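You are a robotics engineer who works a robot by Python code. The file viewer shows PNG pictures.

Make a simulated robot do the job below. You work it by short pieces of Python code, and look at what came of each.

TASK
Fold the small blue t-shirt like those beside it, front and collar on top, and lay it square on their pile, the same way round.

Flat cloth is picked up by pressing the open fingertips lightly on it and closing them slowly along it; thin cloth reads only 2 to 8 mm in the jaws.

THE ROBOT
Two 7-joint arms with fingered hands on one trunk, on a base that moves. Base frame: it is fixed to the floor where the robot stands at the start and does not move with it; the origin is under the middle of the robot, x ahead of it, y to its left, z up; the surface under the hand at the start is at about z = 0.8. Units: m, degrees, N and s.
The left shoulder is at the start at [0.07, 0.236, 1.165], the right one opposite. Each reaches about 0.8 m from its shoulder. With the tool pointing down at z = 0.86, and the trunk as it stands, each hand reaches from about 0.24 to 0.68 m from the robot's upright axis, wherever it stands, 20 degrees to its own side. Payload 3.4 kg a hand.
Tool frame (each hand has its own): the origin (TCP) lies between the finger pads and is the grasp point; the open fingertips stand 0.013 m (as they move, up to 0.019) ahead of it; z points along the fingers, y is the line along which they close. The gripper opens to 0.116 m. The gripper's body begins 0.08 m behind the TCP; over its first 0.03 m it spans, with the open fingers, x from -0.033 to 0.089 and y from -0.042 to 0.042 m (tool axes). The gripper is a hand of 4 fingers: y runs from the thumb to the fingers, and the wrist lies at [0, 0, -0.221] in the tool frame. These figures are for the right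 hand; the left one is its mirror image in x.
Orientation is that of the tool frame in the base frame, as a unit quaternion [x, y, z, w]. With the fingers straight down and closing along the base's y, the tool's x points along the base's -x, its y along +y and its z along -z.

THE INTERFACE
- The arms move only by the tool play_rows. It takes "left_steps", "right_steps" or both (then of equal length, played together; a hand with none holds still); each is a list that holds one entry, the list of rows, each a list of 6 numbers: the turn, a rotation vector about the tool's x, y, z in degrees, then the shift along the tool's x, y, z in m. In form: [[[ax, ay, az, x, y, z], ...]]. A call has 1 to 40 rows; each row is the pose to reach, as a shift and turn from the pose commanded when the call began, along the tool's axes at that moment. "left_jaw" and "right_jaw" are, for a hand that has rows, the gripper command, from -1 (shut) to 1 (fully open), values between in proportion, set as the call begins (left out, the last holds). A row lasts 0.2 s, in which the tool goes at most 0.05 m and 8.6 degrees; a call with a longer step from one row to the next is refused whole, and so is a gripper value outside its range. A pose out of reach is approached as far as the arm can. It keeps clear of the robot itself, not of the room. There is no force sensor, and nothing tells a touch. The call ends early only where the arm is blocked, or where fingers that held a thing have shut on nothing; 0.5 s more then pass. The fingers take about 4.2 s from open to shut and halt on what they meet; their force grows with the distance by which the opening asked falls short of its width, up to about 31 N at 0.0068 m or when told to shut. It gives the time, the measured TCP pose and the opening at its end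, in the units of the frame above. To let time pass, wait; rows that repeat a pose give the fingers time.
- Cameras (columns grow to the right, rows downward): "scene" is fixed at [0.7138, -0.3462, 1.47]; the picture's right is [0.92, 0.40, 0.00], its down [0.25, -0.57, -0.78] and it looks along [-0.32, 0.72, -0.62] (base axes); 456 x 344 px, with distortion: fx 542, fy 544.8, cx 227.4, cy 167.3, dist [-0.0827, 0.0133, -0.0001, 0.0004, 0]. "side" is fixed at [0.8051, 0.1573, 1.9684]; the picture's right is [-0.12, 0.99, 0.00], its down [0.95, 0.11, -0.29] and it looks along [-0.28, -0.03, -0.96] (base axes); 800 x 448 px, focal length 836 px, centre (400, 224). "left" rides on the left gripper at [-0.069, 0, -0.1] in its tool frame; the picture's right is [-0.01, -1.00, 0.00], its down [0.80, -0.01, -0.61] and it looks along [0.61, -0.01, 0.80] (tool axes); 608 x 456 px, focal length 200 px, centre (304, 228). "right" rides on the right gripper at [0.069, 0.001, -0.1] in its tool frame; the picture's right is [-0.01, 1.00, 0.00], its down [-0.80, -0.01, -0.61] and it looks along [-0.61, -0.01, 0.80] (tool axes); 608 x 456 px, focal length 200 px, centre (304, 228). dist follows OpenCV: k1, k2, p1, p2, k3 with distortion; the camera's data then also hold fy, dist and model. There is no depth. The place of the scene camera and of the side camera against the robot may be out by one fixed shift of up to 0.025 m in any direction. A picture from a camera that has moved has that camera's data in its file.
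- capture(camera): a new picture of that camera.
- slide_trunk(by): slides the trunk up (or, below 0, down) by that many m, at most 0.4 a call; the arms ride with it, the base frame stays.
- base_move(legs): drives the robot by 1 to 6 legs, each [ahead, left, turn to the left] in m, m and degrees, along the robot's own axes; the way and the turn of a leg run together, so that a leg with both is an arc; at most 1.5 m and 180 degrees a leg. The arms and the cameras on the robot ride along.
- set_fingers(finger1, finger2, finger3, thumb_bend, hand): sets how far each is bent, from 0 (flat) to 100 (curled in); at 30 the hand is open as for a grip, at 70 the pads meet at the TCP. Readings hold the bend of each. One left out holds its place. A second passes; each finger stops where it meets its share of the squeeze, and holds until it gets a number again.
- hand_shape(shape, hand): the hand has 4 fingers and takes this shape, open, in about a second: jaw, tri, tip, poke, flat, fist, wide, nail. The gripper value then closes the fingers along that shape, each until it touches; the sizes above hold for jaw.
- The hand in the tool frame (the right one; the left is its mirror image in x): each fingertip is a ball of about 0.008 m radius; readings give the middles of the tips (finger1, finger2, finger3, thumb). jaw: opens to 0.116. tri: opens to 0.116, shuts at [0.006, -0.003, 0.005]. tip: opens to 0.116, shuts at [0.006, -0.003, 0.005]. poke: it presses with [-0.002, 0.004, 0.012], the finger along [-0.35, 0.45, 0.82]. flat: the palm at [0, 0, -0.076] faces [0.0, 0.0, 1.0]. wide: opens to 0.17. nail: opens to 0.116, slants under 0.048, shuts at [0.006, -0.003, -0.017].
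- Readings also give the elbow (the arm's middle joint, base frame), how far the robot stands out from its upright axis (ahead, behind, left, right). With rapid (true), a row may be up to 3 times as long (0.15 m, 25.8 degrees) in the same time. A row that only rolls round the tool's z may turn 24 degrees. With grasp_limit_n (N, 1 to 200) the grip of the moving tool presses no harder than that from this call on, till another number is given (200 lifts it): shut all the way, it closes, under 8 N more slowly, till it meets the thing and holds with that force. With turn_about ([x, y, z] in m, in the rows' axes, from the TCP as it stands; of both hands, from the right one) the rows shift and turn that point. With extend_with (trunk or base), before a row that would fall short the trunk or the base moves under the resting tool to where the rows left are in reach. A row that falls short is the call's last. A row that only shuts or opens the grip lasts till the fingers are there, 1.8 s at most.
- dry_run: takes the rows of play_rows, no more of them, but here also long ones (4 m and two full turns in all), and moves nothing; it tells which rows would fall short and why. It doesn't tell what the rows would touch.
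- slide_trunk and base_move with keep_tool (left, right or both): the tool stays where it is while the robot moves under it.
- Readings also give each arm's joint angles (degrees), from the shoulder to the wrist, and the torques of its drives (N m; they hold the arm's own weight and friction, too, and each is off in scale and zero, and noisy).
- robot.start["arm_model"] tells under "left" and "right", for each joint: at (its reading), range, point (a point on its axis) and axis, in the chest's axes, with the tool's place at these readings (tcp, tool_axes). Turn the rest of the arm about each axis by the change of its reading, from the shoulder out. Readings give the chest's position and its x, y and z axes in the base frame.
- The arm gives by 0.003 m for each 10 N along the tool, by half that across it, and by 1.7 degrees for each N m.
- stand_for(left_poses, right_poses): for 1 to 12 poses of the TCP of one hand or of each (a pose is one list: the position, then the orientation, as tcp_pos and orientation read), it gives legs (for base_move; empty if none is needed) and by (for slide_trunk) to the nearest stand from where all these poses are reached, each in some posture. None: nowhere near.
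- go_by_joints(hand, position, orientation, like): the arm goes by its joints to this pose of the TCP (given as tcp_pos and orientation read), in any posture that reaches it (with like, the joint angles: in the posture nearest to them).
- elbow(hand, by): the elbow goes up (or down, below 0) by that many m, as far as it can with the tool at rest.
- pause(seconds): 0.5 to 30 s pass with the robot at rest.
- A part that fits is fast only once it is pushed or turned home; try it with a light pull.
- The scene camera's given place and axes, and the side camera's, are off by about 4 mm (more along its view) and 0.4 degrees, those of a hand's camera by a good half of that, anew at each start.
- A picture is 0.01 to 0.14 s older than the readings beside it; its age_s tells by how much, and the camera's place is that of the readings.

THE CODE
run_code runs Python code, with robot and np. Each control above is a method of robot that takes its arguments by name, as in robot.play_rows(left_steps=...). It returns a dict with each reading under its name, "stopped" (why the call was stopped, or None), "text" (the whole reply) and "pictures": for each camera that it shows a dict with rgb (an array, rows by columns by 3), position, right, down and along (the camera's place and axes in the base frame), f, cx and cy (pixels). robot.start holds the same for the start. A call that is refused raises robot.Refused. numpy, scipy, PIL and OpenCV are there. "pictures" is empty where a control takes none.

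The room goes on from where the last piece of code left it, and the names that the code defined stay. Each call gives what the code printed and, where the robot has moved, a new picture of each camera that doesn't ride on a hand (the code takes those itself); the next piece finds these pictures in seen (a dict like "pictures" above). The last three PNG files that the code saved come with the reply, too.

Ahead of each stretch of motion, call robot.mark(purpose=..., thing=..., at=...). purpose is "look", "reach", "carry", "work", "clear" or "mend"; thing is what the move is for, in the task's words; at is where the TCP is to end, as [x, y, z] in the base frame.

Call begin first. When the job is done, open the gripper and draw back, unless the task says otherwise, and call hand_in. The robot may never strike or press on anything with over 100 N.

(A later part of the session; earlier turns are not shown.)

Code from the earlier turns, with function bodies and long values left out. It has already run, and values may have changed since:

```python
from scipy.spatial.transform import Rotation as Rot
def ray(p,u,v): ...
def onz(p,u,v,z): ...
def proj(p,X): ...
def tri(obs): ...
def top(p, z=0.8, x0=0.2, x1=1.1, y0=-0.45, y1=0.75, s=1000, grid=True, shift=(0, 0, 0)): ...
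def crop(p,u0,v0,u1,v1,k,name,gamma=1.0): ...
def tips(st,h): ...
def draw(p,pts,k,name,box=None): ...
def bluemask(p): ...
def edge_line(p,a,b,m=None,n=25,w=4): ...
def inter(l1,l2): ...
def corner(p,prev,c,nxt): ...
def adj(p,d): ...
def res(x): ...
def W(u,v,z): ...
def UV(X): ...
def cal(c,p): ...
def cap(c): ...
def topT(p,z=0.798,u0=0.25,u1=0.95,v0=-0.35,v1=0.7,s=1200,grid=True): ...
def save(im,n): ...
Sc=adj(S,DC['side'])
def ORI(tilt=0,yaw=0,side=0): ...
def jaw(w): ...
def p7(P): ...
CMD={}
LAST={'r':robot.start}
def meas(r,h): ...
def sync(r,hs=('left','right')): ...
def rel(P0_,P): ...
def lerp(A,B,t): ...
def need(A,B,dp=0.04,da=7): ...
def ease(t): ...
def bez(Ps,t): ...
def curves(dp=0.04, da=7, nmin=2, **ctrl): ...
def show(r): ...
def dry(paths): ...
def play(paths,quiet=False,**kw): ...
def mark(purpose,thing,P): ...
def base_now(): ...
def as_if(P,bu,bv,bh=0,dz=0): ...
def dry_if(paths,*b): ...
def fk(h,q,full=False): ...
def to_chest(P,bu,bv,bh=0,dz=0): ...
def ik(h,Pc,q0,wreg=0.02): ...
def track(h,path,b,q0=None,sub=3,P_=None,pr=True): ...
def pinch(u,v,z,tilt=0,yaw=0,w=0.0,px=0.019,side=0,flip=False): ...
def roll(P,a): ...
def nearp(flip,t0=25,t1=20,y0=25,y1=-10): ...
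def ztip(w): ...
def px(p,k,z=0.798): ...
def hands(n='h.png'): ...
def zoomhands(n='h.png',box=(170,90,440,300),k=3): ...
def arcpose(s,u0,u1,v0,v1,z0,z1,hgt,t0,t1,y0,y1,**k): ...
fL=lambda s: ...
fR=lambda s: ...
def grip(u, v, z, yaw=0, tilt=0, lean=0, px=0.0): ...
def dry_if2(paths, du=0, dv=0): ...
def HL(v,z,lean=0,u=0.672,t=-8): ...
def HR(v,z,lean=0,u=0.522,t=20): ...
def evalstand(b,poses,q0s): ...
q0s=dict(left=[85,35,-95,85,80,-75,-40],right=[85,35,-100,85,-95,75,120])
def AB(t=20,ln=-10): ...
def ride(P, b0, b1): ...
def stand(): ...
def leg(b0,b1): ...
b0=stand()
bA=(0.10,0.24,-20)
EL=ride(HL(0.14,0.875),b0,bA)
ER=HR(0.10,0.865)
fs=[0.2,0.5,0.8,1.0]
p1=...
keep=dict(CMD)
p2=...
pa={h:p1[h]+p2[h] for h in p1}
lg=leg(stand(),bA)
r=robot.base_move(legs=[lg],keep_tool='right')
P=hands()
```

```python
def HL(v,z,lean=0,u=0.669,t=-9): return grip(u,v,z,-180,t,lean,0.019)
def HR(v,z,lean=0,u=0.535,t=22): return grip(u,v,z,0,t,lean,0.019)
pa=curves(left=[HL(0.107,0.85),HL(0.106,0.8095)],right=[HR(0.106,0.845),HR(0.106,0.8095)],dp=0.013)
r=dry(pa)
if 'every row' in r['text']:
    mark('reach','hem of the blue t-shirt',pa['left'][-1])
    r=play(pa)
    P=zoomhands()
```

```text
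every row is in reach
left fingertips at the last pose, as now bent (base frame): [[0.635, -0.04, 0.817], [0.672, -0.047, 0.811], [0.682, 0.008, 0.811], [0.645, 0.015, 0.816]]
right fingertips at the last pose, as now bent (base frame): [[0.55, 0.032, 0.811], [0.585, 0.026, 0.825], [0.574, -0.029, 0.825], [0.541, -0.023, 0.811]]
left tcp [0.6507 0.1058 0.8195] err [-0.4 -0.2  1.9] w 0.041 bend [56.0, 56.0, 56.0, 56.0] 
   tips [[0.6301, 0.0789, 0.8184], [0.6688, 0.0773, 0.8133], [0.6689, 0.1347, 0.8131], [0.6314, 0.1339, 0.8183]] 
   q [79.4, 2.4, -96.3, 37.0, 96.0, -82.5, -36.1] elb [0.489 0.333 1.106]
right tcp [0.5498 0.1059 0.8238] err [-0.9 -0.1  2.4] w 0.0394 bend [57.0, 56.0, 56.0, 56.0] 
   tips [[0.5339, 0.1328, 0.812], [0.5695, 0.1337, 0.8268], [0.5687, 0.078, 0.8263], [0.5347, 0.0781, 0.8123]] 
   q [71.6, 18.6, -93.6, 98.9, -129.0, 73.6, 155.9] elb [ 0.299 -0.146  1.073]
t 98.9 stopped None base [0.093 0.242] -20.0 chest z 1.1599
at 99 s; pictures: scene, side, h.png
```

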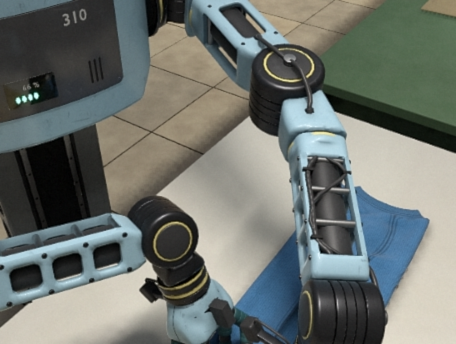

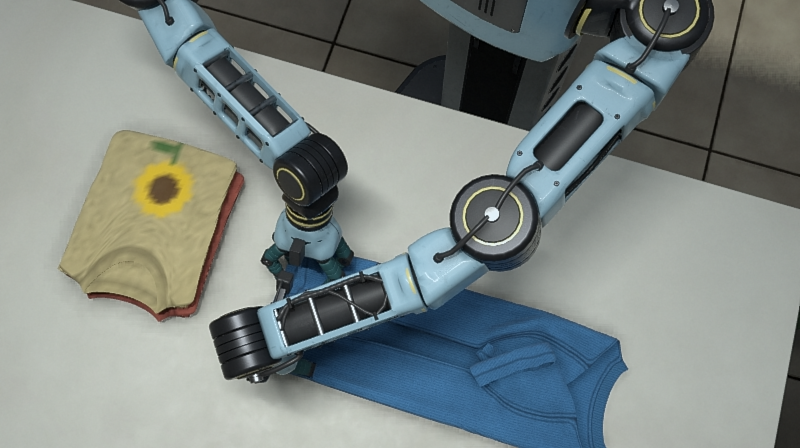

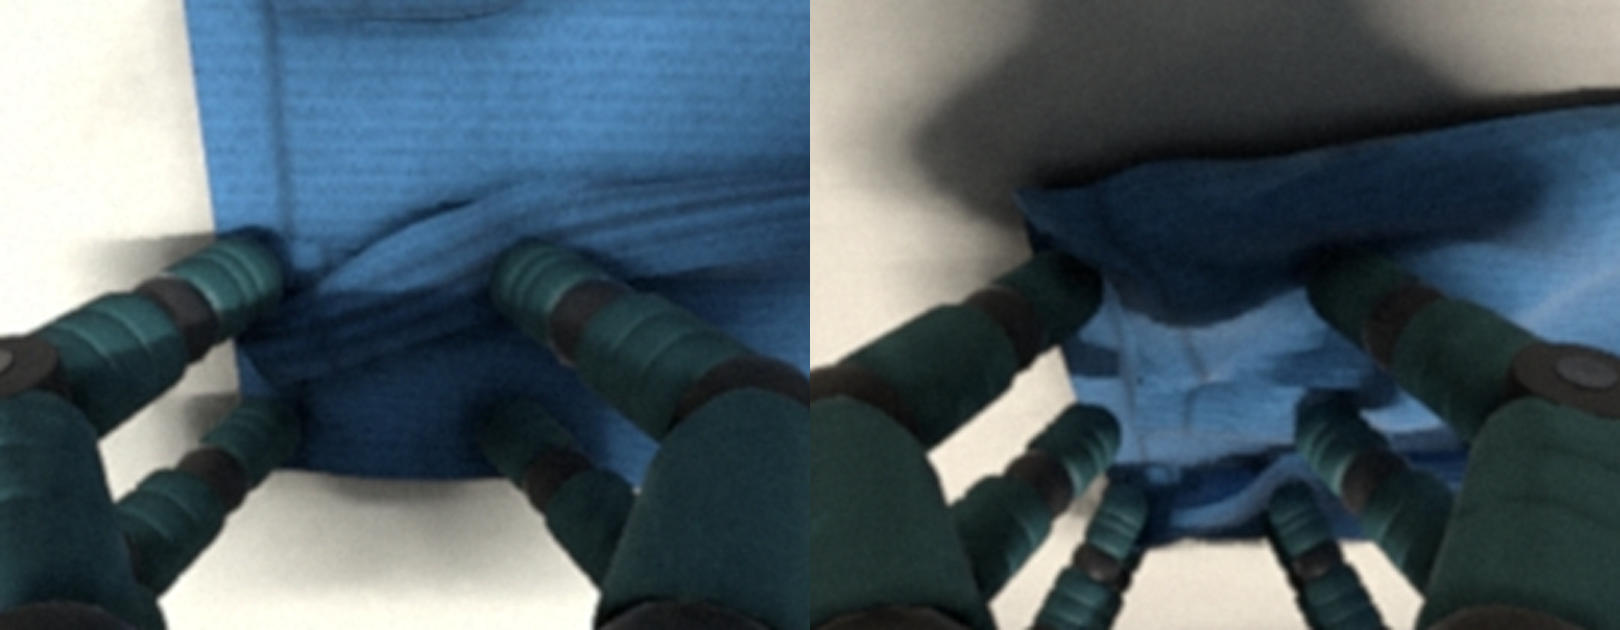

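```python
n=8
pa=dict(left=[HL(0.106+0.014*min(1,(i+1)/7),0.809) for i in range(n)],right=[HR(0.106+0.014*min(1,(i+1)/7),0.8095) for i in range(n)])
mark('work','pinch the hem of the blue t-shirt',pa['left'][-1])
r=play(pa,left_jaw=-1,right_jaw=-1)
print(r['left_fingertips'],r['right_fingertips'])
P=zoomhands()
```

```text
left tcp [0.6511 0.1194 0.8186] err [ 0.1 -0.6  1.5] w 0.003 bend [67.0, 67.0, 72.0, 70.0] 
   tips [[0.6313, 0.1074, 0.8171], [0.6697, 0.1058, 0.8138], [0.67, 0.124, 0.8146], [0.6318, 0.1236, 0.8162]] 
   q [79.5, 6.9, -96.2, 43.2, 95.4, -82.0, -34.4] elb [0.497 0.353 1.107]
right tcp [0.5499 0.1188 0.8236] err [-0.7 -1.2  2.2] w 0.0 bend [61.0, 70.0, 70.0, 70.0] 
   tips [[0.5339, 0.1409, 0.8127], [0.5699, 0.1248, 0.8231], [0.5689, 0.1127, 0.8247], [0.5349, 0.1159, 0.8116]] 
   q [71.3, 16.4, -93.5, 97.7, -129.2, 74.3, 156.8] elb [ 0.305 -0.137  1.071]
t 101.1 stopped None base [0.093 0.242] -20.0 chest z 1.1597
[[-0.0194, 0.012, 0.0045], [0.0191, 0.0136, 0.0019], [0.0192, -0.0046, 0.0011], [-0.0188, -0.0042, 0.0053]] [[0.019, 0.0221, 0.0043], [-0.0184, 0.006, 0.0079], [-0.0181, -0.0061, 0.006], [0.0184, -0.0029, 0.0055]]
at 101 s; pictures: scene, side, h.png
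```

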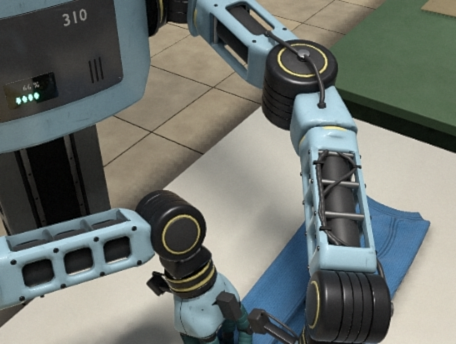

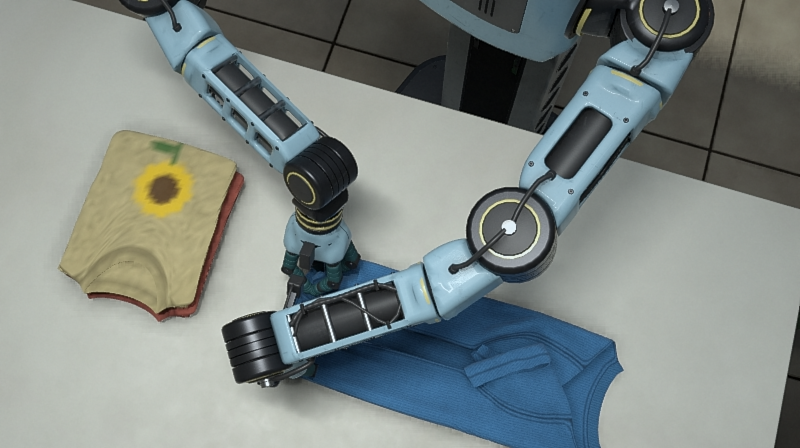

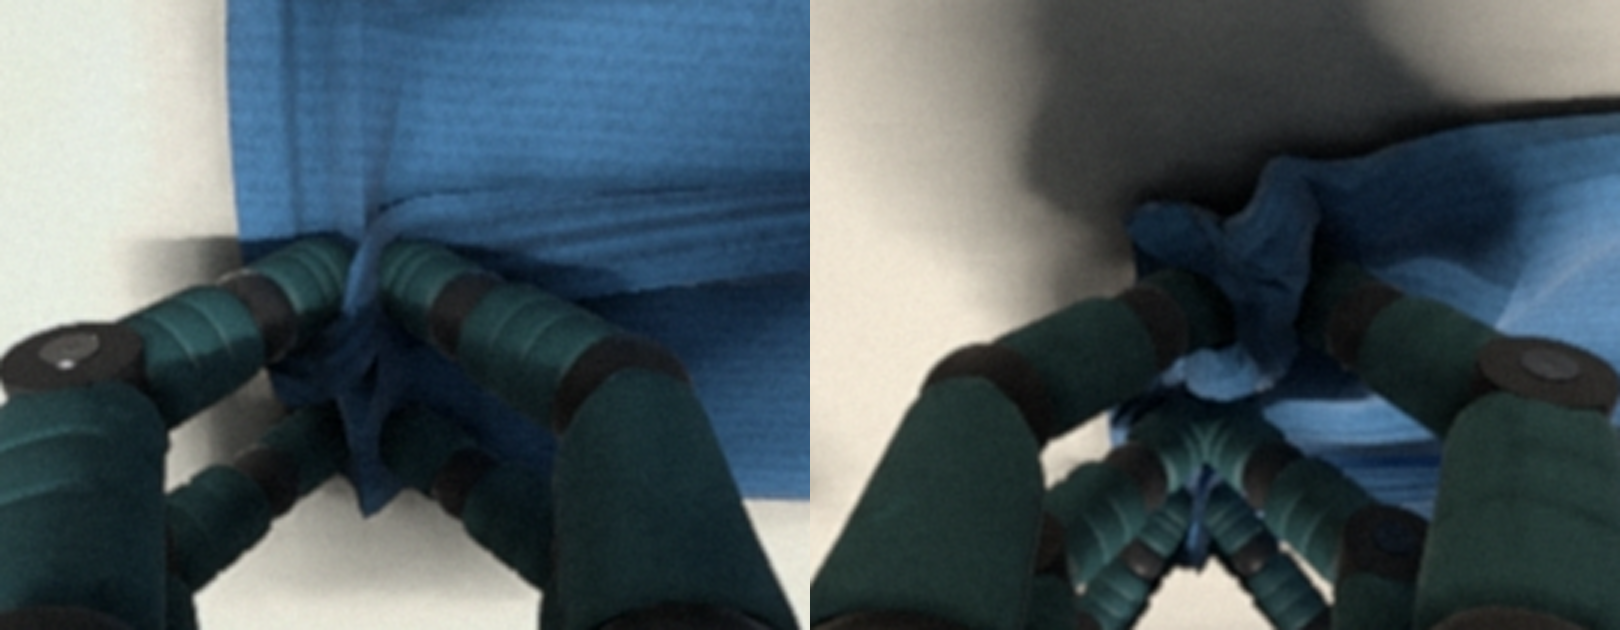

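```python
pa=curves(left=[HL(0.128,0.87),HL(0.185,0.935,-5)],right=[HR(0.128,0.87),HR(0.185,0.935,-5)],dp=0.022)
r=dry(pa)
if 'every row' in r['text']:
    mark('work','fold the hem of the blue t-shirt up to the collar',pa['left'][-1])
    r=play(pa)
    print(r['left_fingertips'],r['right_fingertips'])
    P=hands();save(topT(cap('side'),0.801,0.35,0.85,0,0.65,1800),'a.png');crop(cap('scene'),150,150,456,344,4,'c.png',0.8)
```

```text
every row is in reach
left fingertips at the last pose, as now bent (base frame): [[0.652, 0.054, 0.942], [0.689, 0.045, 0.939], [0.693, 0.063, 0.939], [0.655, 0.07, 0.941]]
right fingertips at the last pose, as now bent (base frame): [[0.563, 0.101, 0.936], [0.596, 0.08, 0.949], [0.594, 0.071, 0.95], [0.56, 0.084, 0.939]]
left tcp [0.6502 0.1861 0.9431] err [-0.8  0.4  0. ] w 0.0027 bend [67.0, 67.0, 73.0, 70.0] 
   tips [[0.6303, 0.1741, 0.9427], [0.6687, 0.1721, 0.9394], [0.669, 0.1903, 0.9387], [0.6308, 0.1901, 0.9404]] 
   q [91.0, 30.2, -91.0, 73.1, 101.0, -89.5, -27.8] elb [0.516 0.461 1.164]
right tcp [0.5514 0.1851 0.9483] err [ 0.7 -1.   1.4] w 0.0 bend [63.0, 71.0, 71.0, 70.0] 
   tips [[0.535, 0.2025, 0.936], [0.5711, 0.1883, 0.95], [0.5707, 0.181, 0.9509], [0.5357, 0.1864, 0.9388]] 
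   q [83.6, 1.6, -85.3, 94.0, -118.3, 92.0, 159.5] elb [ 0.344 -0.077  1.132]
t 104.5 stopped None base [0.093 0.242] -20.0 chest z 1.1598
[[-0.0194, 0.012, 0.0045], [0.0191, 0.0136, 0.0019], [0.0192, -0.0046, 0.0011], [-0.0188, -0.0042, 0.0053]] [[0.0192, 0.0184, 0.004], [-0.019, 0.003, 0.0055], [-0.0188, -0.0043, 0.0051], [0.018, 0.0021, 0.0029]]
at 105 s; pictures: scene, side, h.png, a.png, c.png
```

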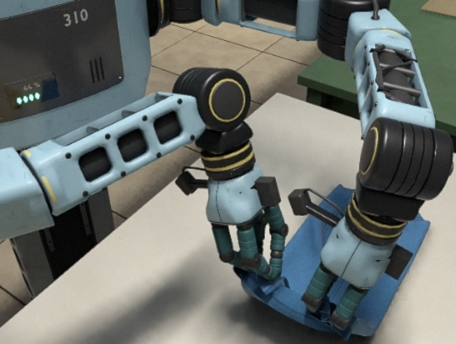

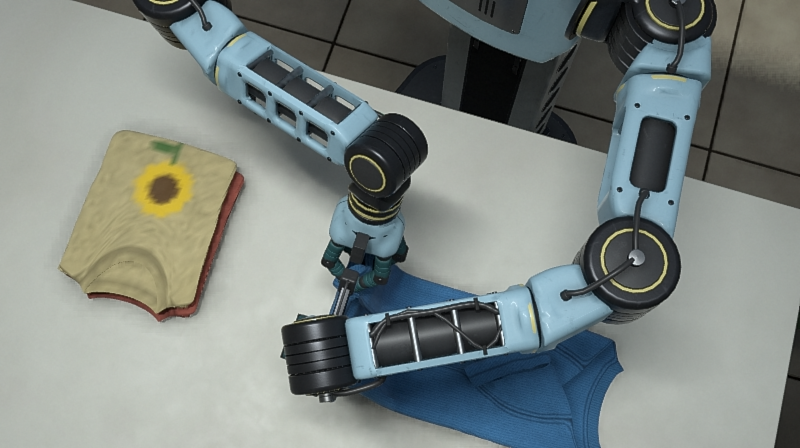

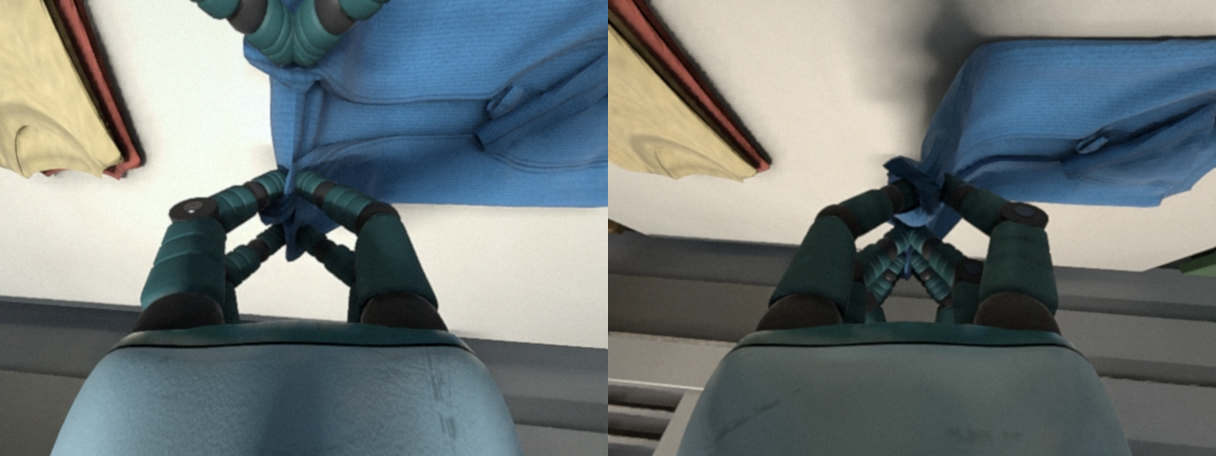

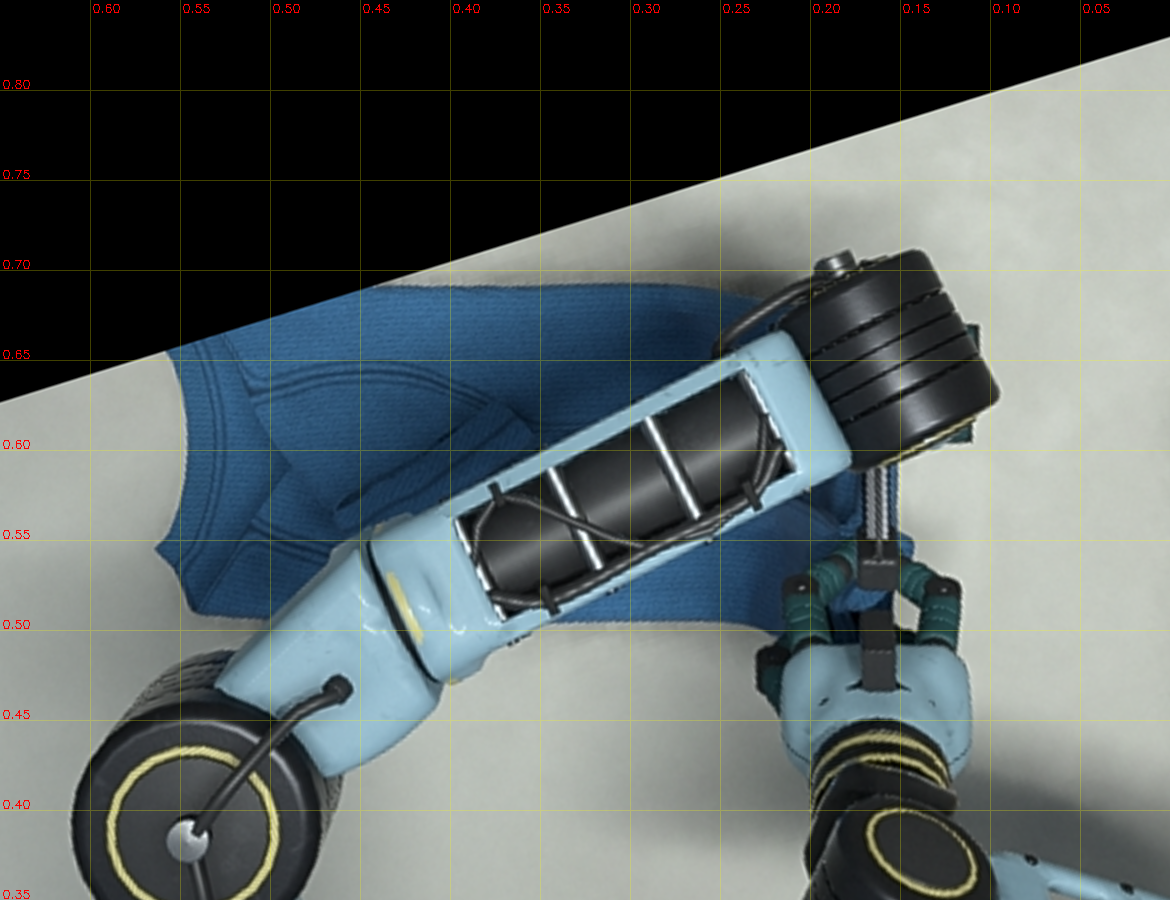

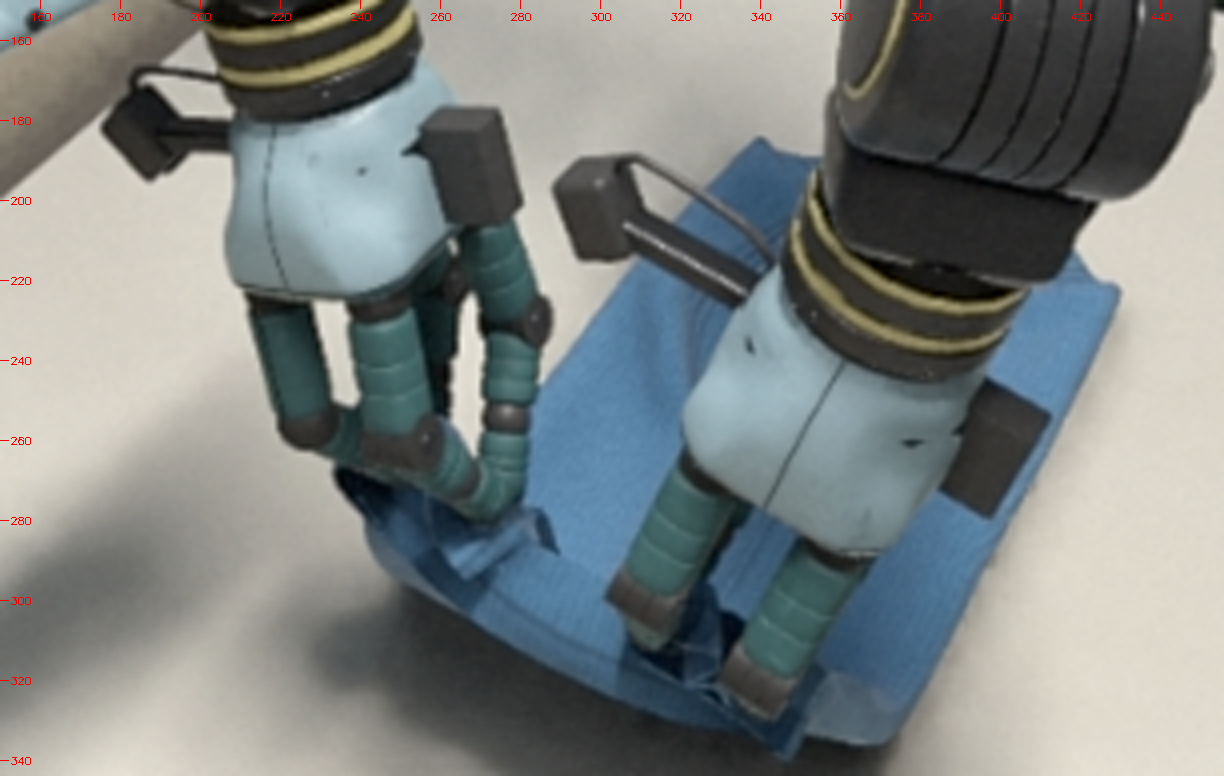

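```python
Cn=cap('scene');print('table corner',UV(onz(Cn,277,93,0.8)).round(3))
print('base sides',UV(onz(Sc,280,58,0.18)).round(3),onz(Sc,280,58,0.18).round(3),onz(Sc,467,95,0.18).round(3))
for dv in(0.2,0.22,0.25):
  for ln,t in((0,22),(0,16),(-10,16)):
    fin=dict(left=[HL(0.47,0.91,-5),HL(0.513,0.84,ln),HL(0.535,0.84,ln)],right=[HR(0.47,0.91,-5,t=t),HR(0.513,0.84,ln,t=t),HR(0.535,0.84,ln,t=t)])
    print(ln,t,end=' ');dry_if2(fin,0,dv)
```

```text
table corner [0.245 0.771 0.8  ]
base sides [-0.043 -0.238  0.18 ] [-0.086 -0.226  0.18 ] [-0.043  0.221  0.18 ]
0 22 0 0.2 right hand would fall short: row 3 (row 3: the arm would meet the robot's body; short by 0.015 m and 0.0 degrees; no clear posture reaches the last pose from here; it does with the base 0.071 m ahead and 0.071 to the left; it does with the tool turned by [12.0, 9.0, 4.0] degrees about the base axes; with extend_with the robot looks for a place from which the rows are in reach)

0 16 0 0.2 right hand would fall short: row 2, 3 (row 2: the arm would meet the robot's body; short by 0.01 m and 1.0 degrees; no clear posture reaches the last pose from here; it does with the base 0.071 m ahead and 0.071 to the left; it does with the tool turned by [14.0, -3.0, 4.0] degrees about the base axes; with extend_with the robot looks for a place from which the rows are in reach)

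-10 16 0 0.2 right hand would fall short: row 2, 3 (row 2: joint 2 at its end (1 is at the shoulder); short by 0.05 m and 4.0 degrees; no clear posture reaches the last pose from here; it does with the base 0.071 m ahead and 0.071 to the left; it does with the tool turned by [29.0, -4.0, 8.0] degrees about the base axes; with extend_with the robot looks for a place from which the rows are in reach)

0 22 0 0.22 every row is in reach

0 16 0 0.22 right hand would fall short: row 3 (row 3: the arm would meet the robot's body; short by 0.007 m and 0.0 degrees; the last pose is in reach with the trunk moved by -0.05 m; with extend_with the robot looks for a place from which the rows are in reach)

-10 16 0 0.22 right hand would fall short: row 2, 3 (row 2: joint 2 at its end (1 is at the shoulder); short by 0.026 m and 2.0 degrees; no clear posture reaches the last pose from here; it does with the base 0.071 m ahead and 0.071 to the left; it does with the tool turned by [14.0, -2.0, 4.0] degrees about the base axes; with extend_with the robot looks for a place from which the rows are in reach)

0 22 0 0.25 every row is in reach

0 16 0 0.25 every row is in reach

-10 16 0 0.25 right hand would fall short: row 3 (row 3: the arm would meet the robot's body; short by 0.015 m and 0.0 degrees; no clear posture reaches the last pose from here; it does with the base 0.071 m ahead and 0.071 to the left; it does with the tool turned by [14.0, -2.0, 4.0] degrees about the base axes; with extend_with the robot looks for a place from which the rows are in reach)
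at 105 s; pictures: scene, side
```

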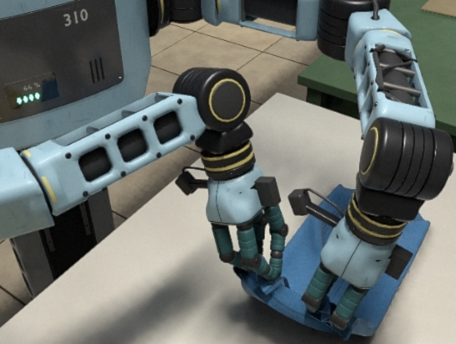

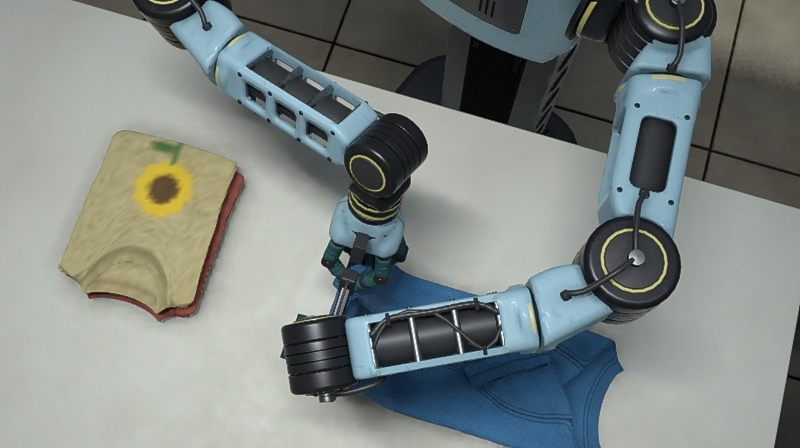

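```python
b0=stand();lg=leg((b0[0],b0[1],-20),(b0[0]+0.003,b0[1]+0.24,-20));print(lg)
mark('work','fold the hem of the blue t-shirt up to the collar',HL(0.425,0.935,-5))
r=robot.base_move(legs=[lg]);LAST['r']=r;sync(r);show(r)
P=hands();save(topT(cap('side'),0.801,0.35,0.85,0,0.65,1800),'a.png');crop(cap('scene'),200,120,456,344,4,'c.png',0.8)
```

```text
[-0.07926575653580277, 0.22655228941859504, 0.0]
left tcp [0.6542 0.4273 0.9427] err [0. 0. 0.] w 0.0027 bend [67.0, 67.0, 73.0, 70.0] 
   tips [[0.6344, 0.4152, 0.9423], [0.6728, 0.4133, 0.939], [0.673, 0.4315, 0.9382], [0.6349, 0.4313, 0.94]] 
   q [90.9, 30.2, -90.9, 72.9, 101.0, -89.4, -28.0] elb [0.519 0.703 1.163]
right tcp [0.5549 0.4264 0.948 ] err [0. 0. 0.] w 0.0 bend [63.0, 71.0, 71.0, 70.0] 
   tips [[0.5385, 0.4438, 0.9357], [0.5746, 0.4297, 0.9497], [0.5743, 0.4224, 0.9506], [0.5392, 0.4277, 0.9385]] 
   q [83.6, 1.7, -85.4, 94.1, -118.4, 92.0, 159.5] elb [0.349 0.164 1.132]
t 107.5 stopped None base [0.101 0.483] -19.8 chest z 1.1598
at 108 s; pictures: scene, side, h.png, a.png, c.png
```

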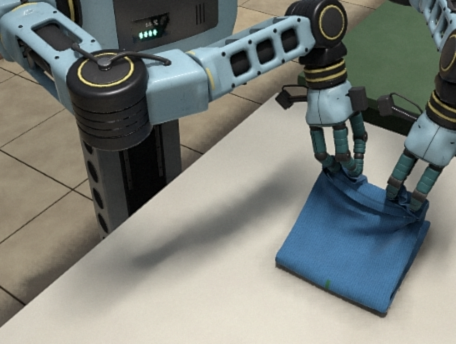

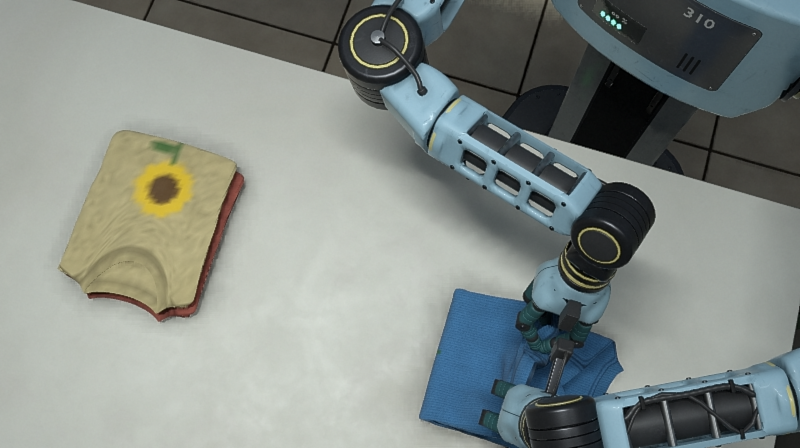

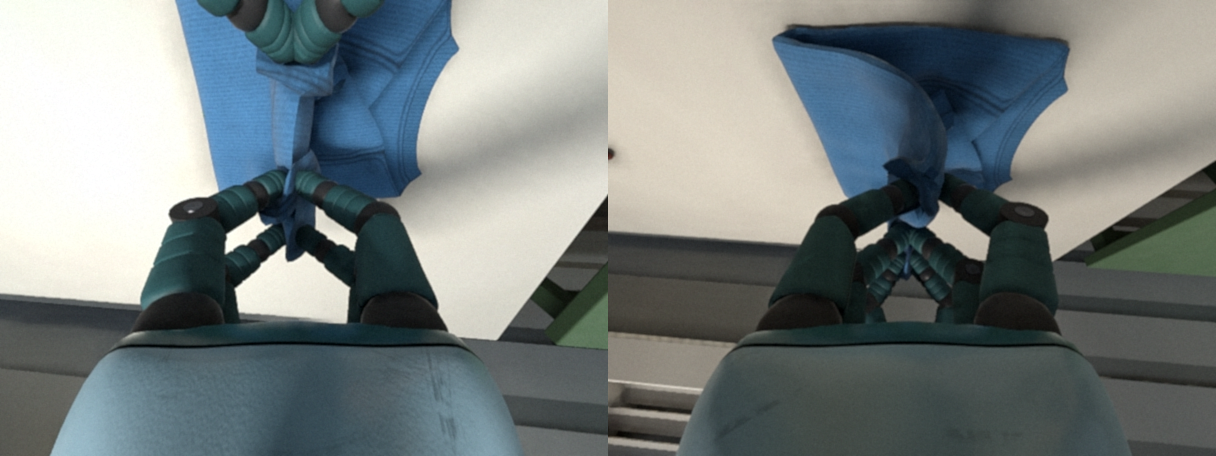

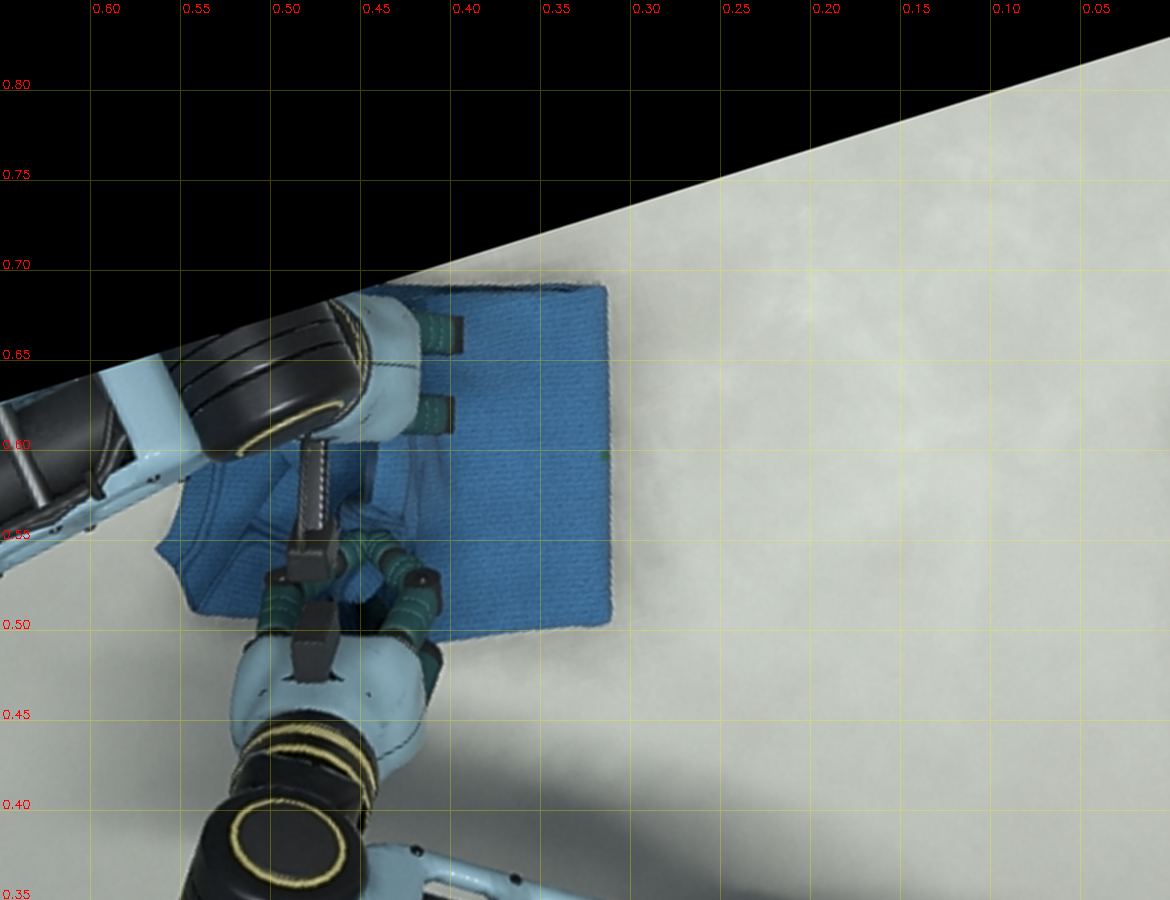

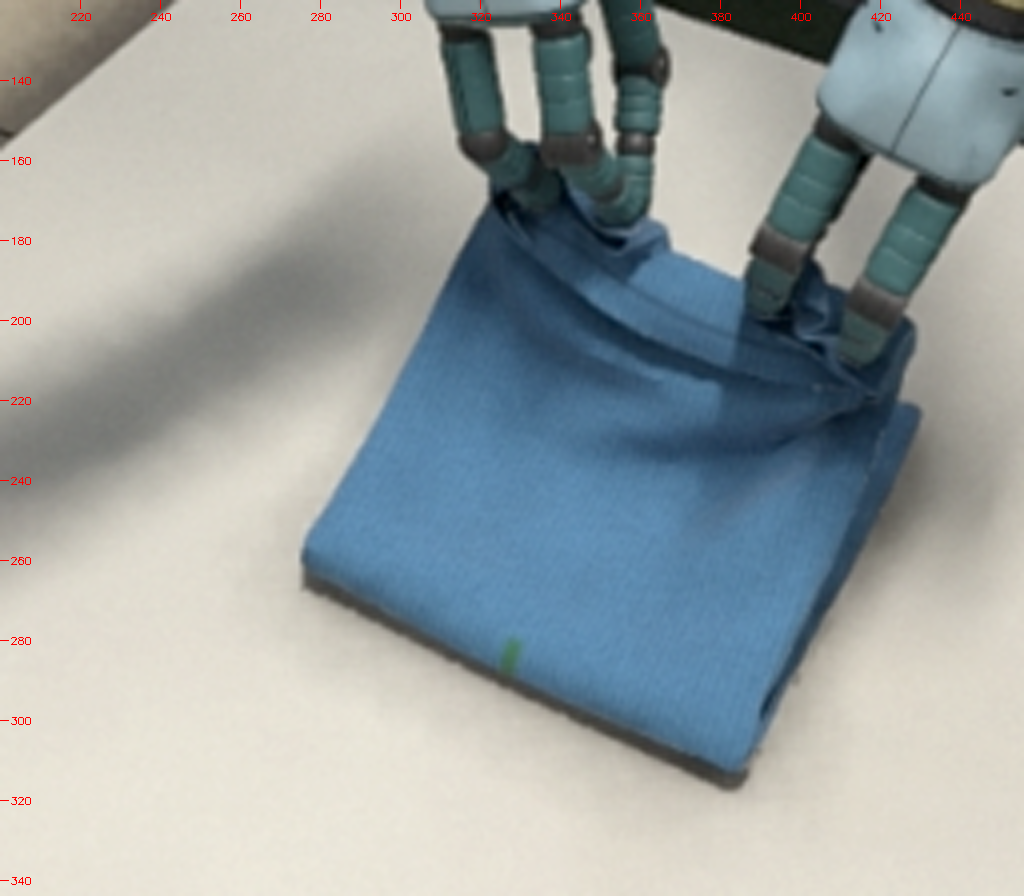

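```python
EL=HL(0.492,0.853,-5,u=0.672);ER=HR(0.476,0.853,-3,u=0.537)
pa=curves(left=[HL(0.475,0.915,-5,u=0.672),EL],right=[HR(0.465,0.912,-4,u=0.538),ER],dp=0.018)
r=dry(pa)
if 'every row' in r['text']:
    mark('work','fold the hem of the blue t-shirt up to the collar',EL)
    r=play(pa)
    P=hands();save(topT(cap('side'),0.808,0.45,0.75,0.25,0.65,3000),'a.png');crop(cap('scene'),240,140,456,344,5,'c.png',0.8)
```

```text
every row is in reach
left fingertips at the last pose, as now bent (base frame): [[0.712, 0.355, 0.86], [0.749, 0.346, 0.857], [0.753, 0.365, 0.857], [0.715, 0.371, 0.859]]
right fingertips at the last pose, as now bent (base frame): [[0.619, 0.388, 0.853], [0.652, 0.367, 0.866], [0.65, 0.358, 0.868], [0.616, 0.371, 0.855]]
left tcp [0.6541 0.4934 0.861 ] err [ 0.1  0.7 -0.1] w 0.0027 bend [67.0, 67.0, 73.0, 70.0] 
   tips [[0.6342, 0.4813, 0.8606], [0.6727, 0.4794, 0.8573], [0.6729, 0.4976, 0.8565], [0.6347, 0.4974, 0.8583]] 
   q [82.3, 41.3, -92.6, 80.4, 95.8, -81.7, -32.5] elb [0.508 0.756 1.128]
right tcp [0.5528 0.4769 0.8645] err [ 0.2  0.3 -0.4] w 0.0 bend [63.0, 71.0, 71.0, 70.0] 
   tips [[0.5365, 0.4946, 0.8525], [0.5725, 0.4801, 0.8664], [0.5722, 0.4728, 0.8671], [0.5372, 0.4784, 0.8549]] 
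   q [75.8, -6.8, -93.4, 85.1, -126.3, 83.8, 163.8] elb [0.35  0.207 1.092]
t 109.7 stopped None base [0.101 0.483] -19.8 chest z 1.1598
at 111 s; pictures: scene, side, h.png, a.png, c.png
```

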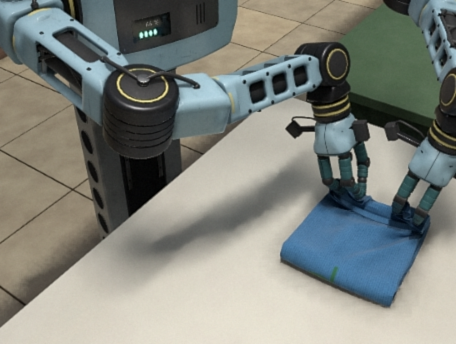

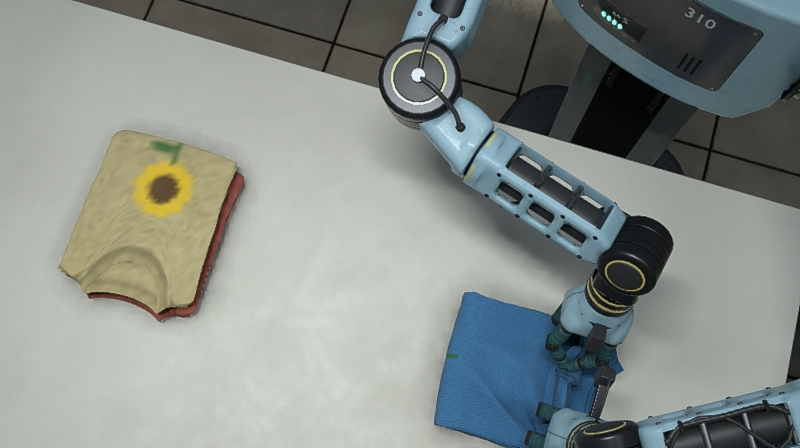

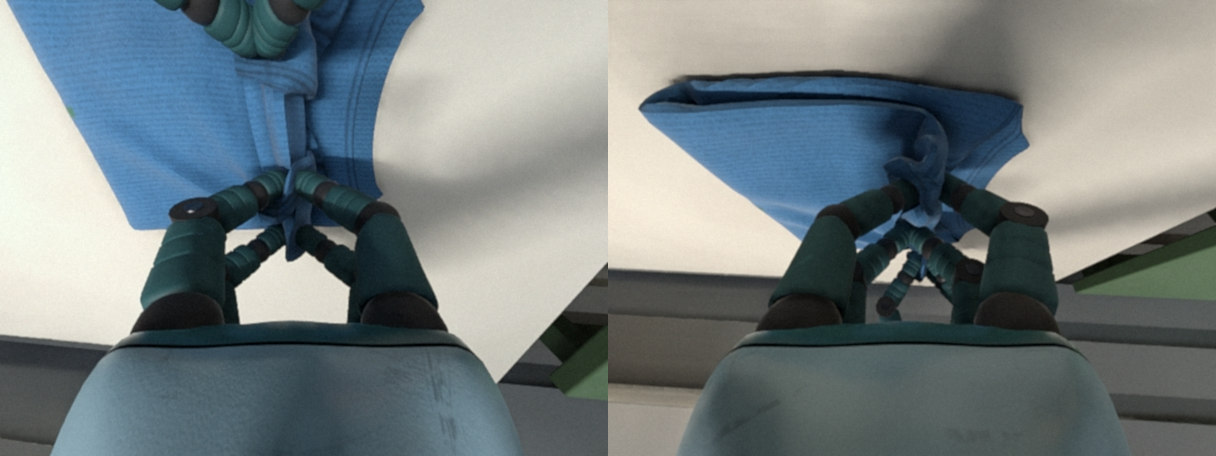

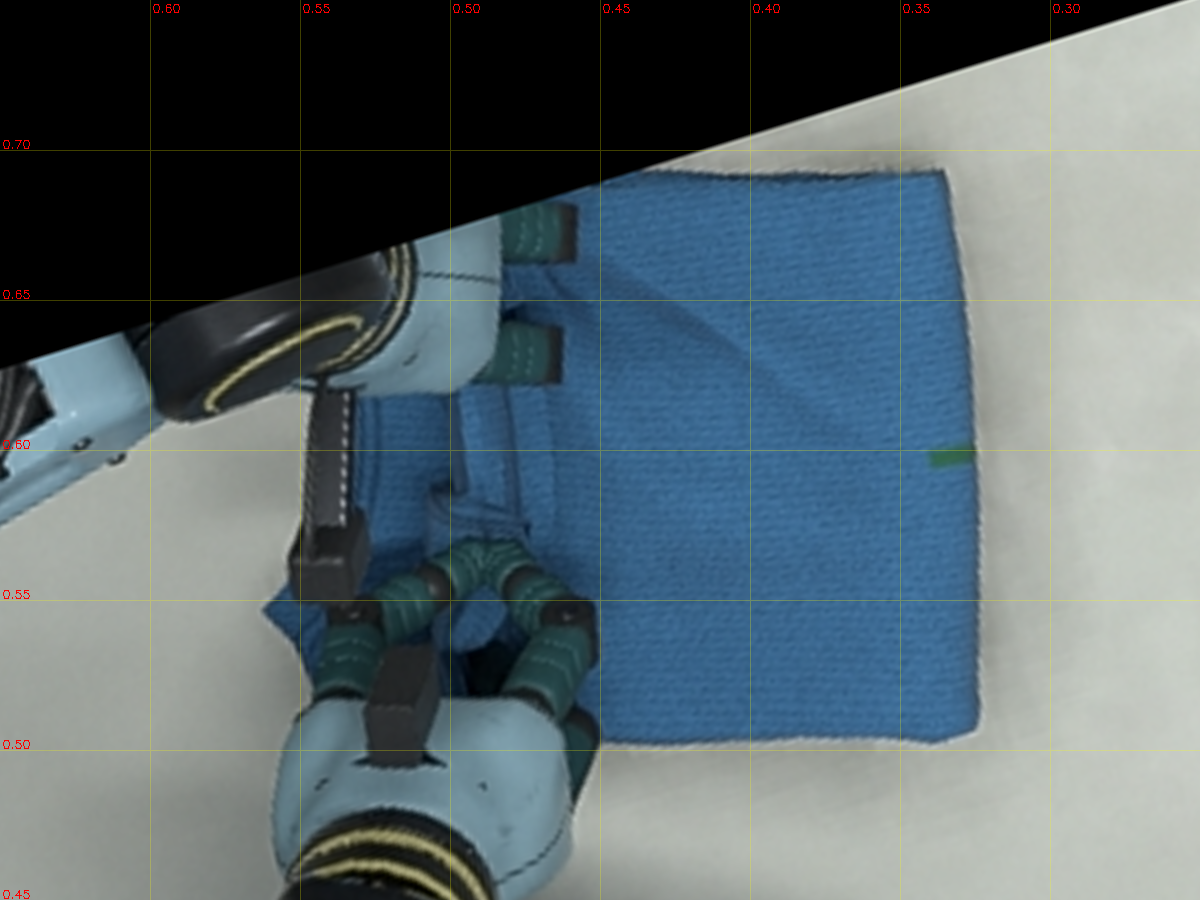

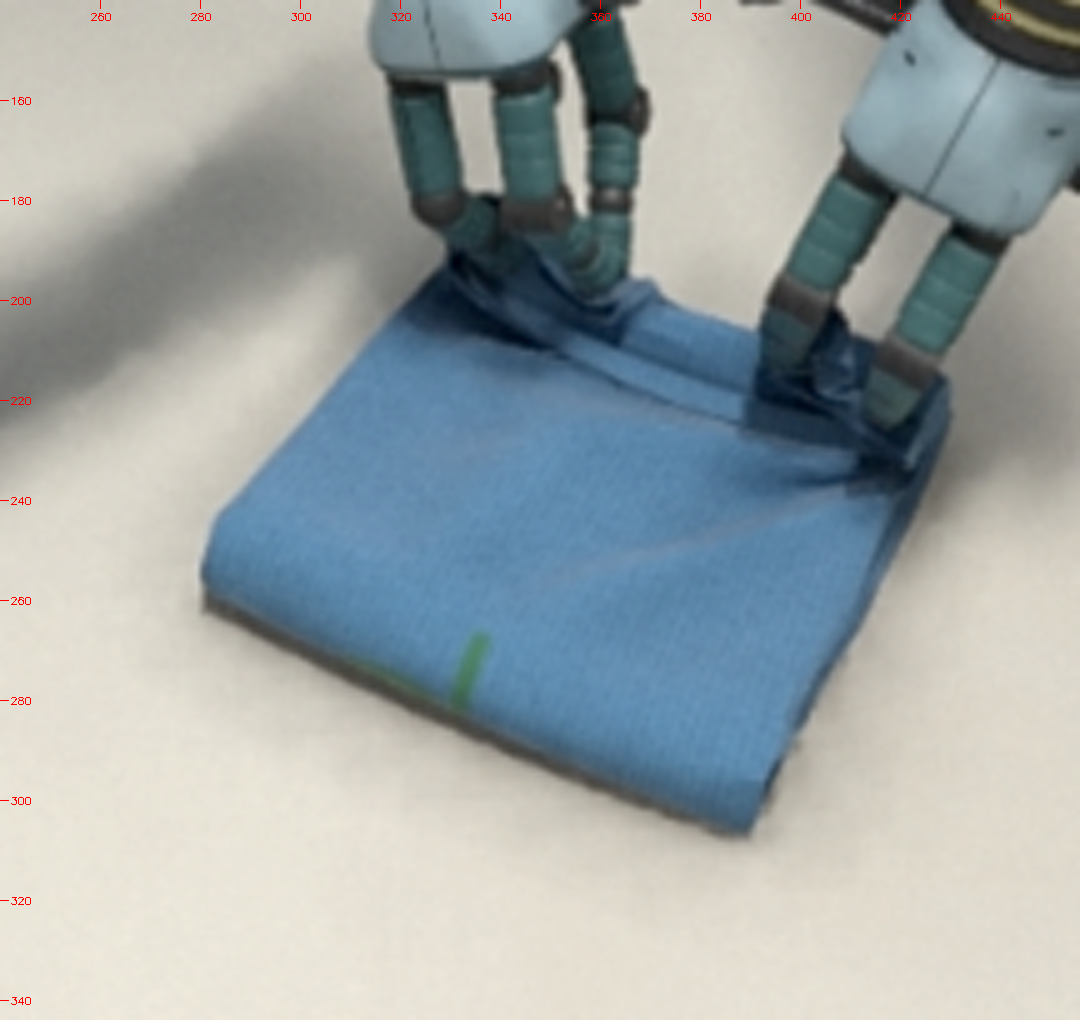

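```python
EL=HL(0.470,0.842,-5,u=0.673);ER=HR(0.472,0.842,-3,u=0.537)
pa=curves(left=[HL(0.474,0.853,-5,u=0.673),EL],right=[ER],dp=0.008)
mark('work','fold the hem of the blue t-shirt up to the collar',EL)
r=play(pa)
P=hands();save(topT(cap('side'),0.808,0.45,0.75,0.25,0.65,3000),'a.png');crop(cap('scene'),240,140,456,344,5,'c.png',0.8)
```

```text
left tcp [0.6549 0.4714 0.85  ] err [-0.1  0.7 -0.1] w 0.0027 bend [67.0, 67.0, 73.0, 70.0] 
   tips [[0.635, 0.4593, 0.8496], [0.6735, 0.4574, 0.8463], [0.6737, 0.4748, 0.8461], [0.6355, 0.4754, 0.8473]] 
   q [82.0, 36.7, -94.2, 76.4, 96.1, -80.0, -32.1] elb [0.513 0.735 1.126]
right tcp [0.5526 0.4731 0.8536] err [-0.   0.5 -0.3] w 0.0 bend [63.0, 71.0, 71.0, 70.0] 
   tips [[0.5363, 0.4908, 0.8416], [0.5723, 0.4763, 0.8555], [0.572, 0.469, 0.8562], [0.537, 0.4746, 0.844]] 
   q [74.8, -6.2, -94.5, 85.0, -127.3, 82.5, 163.9] elb [0.348 0.205 1.088]
t 112.2 stopped None base [0.101 0.483] -19.8 chest z 1.1606
at 112 s; pictures: scene, side, h.png, a.png, c.png
```

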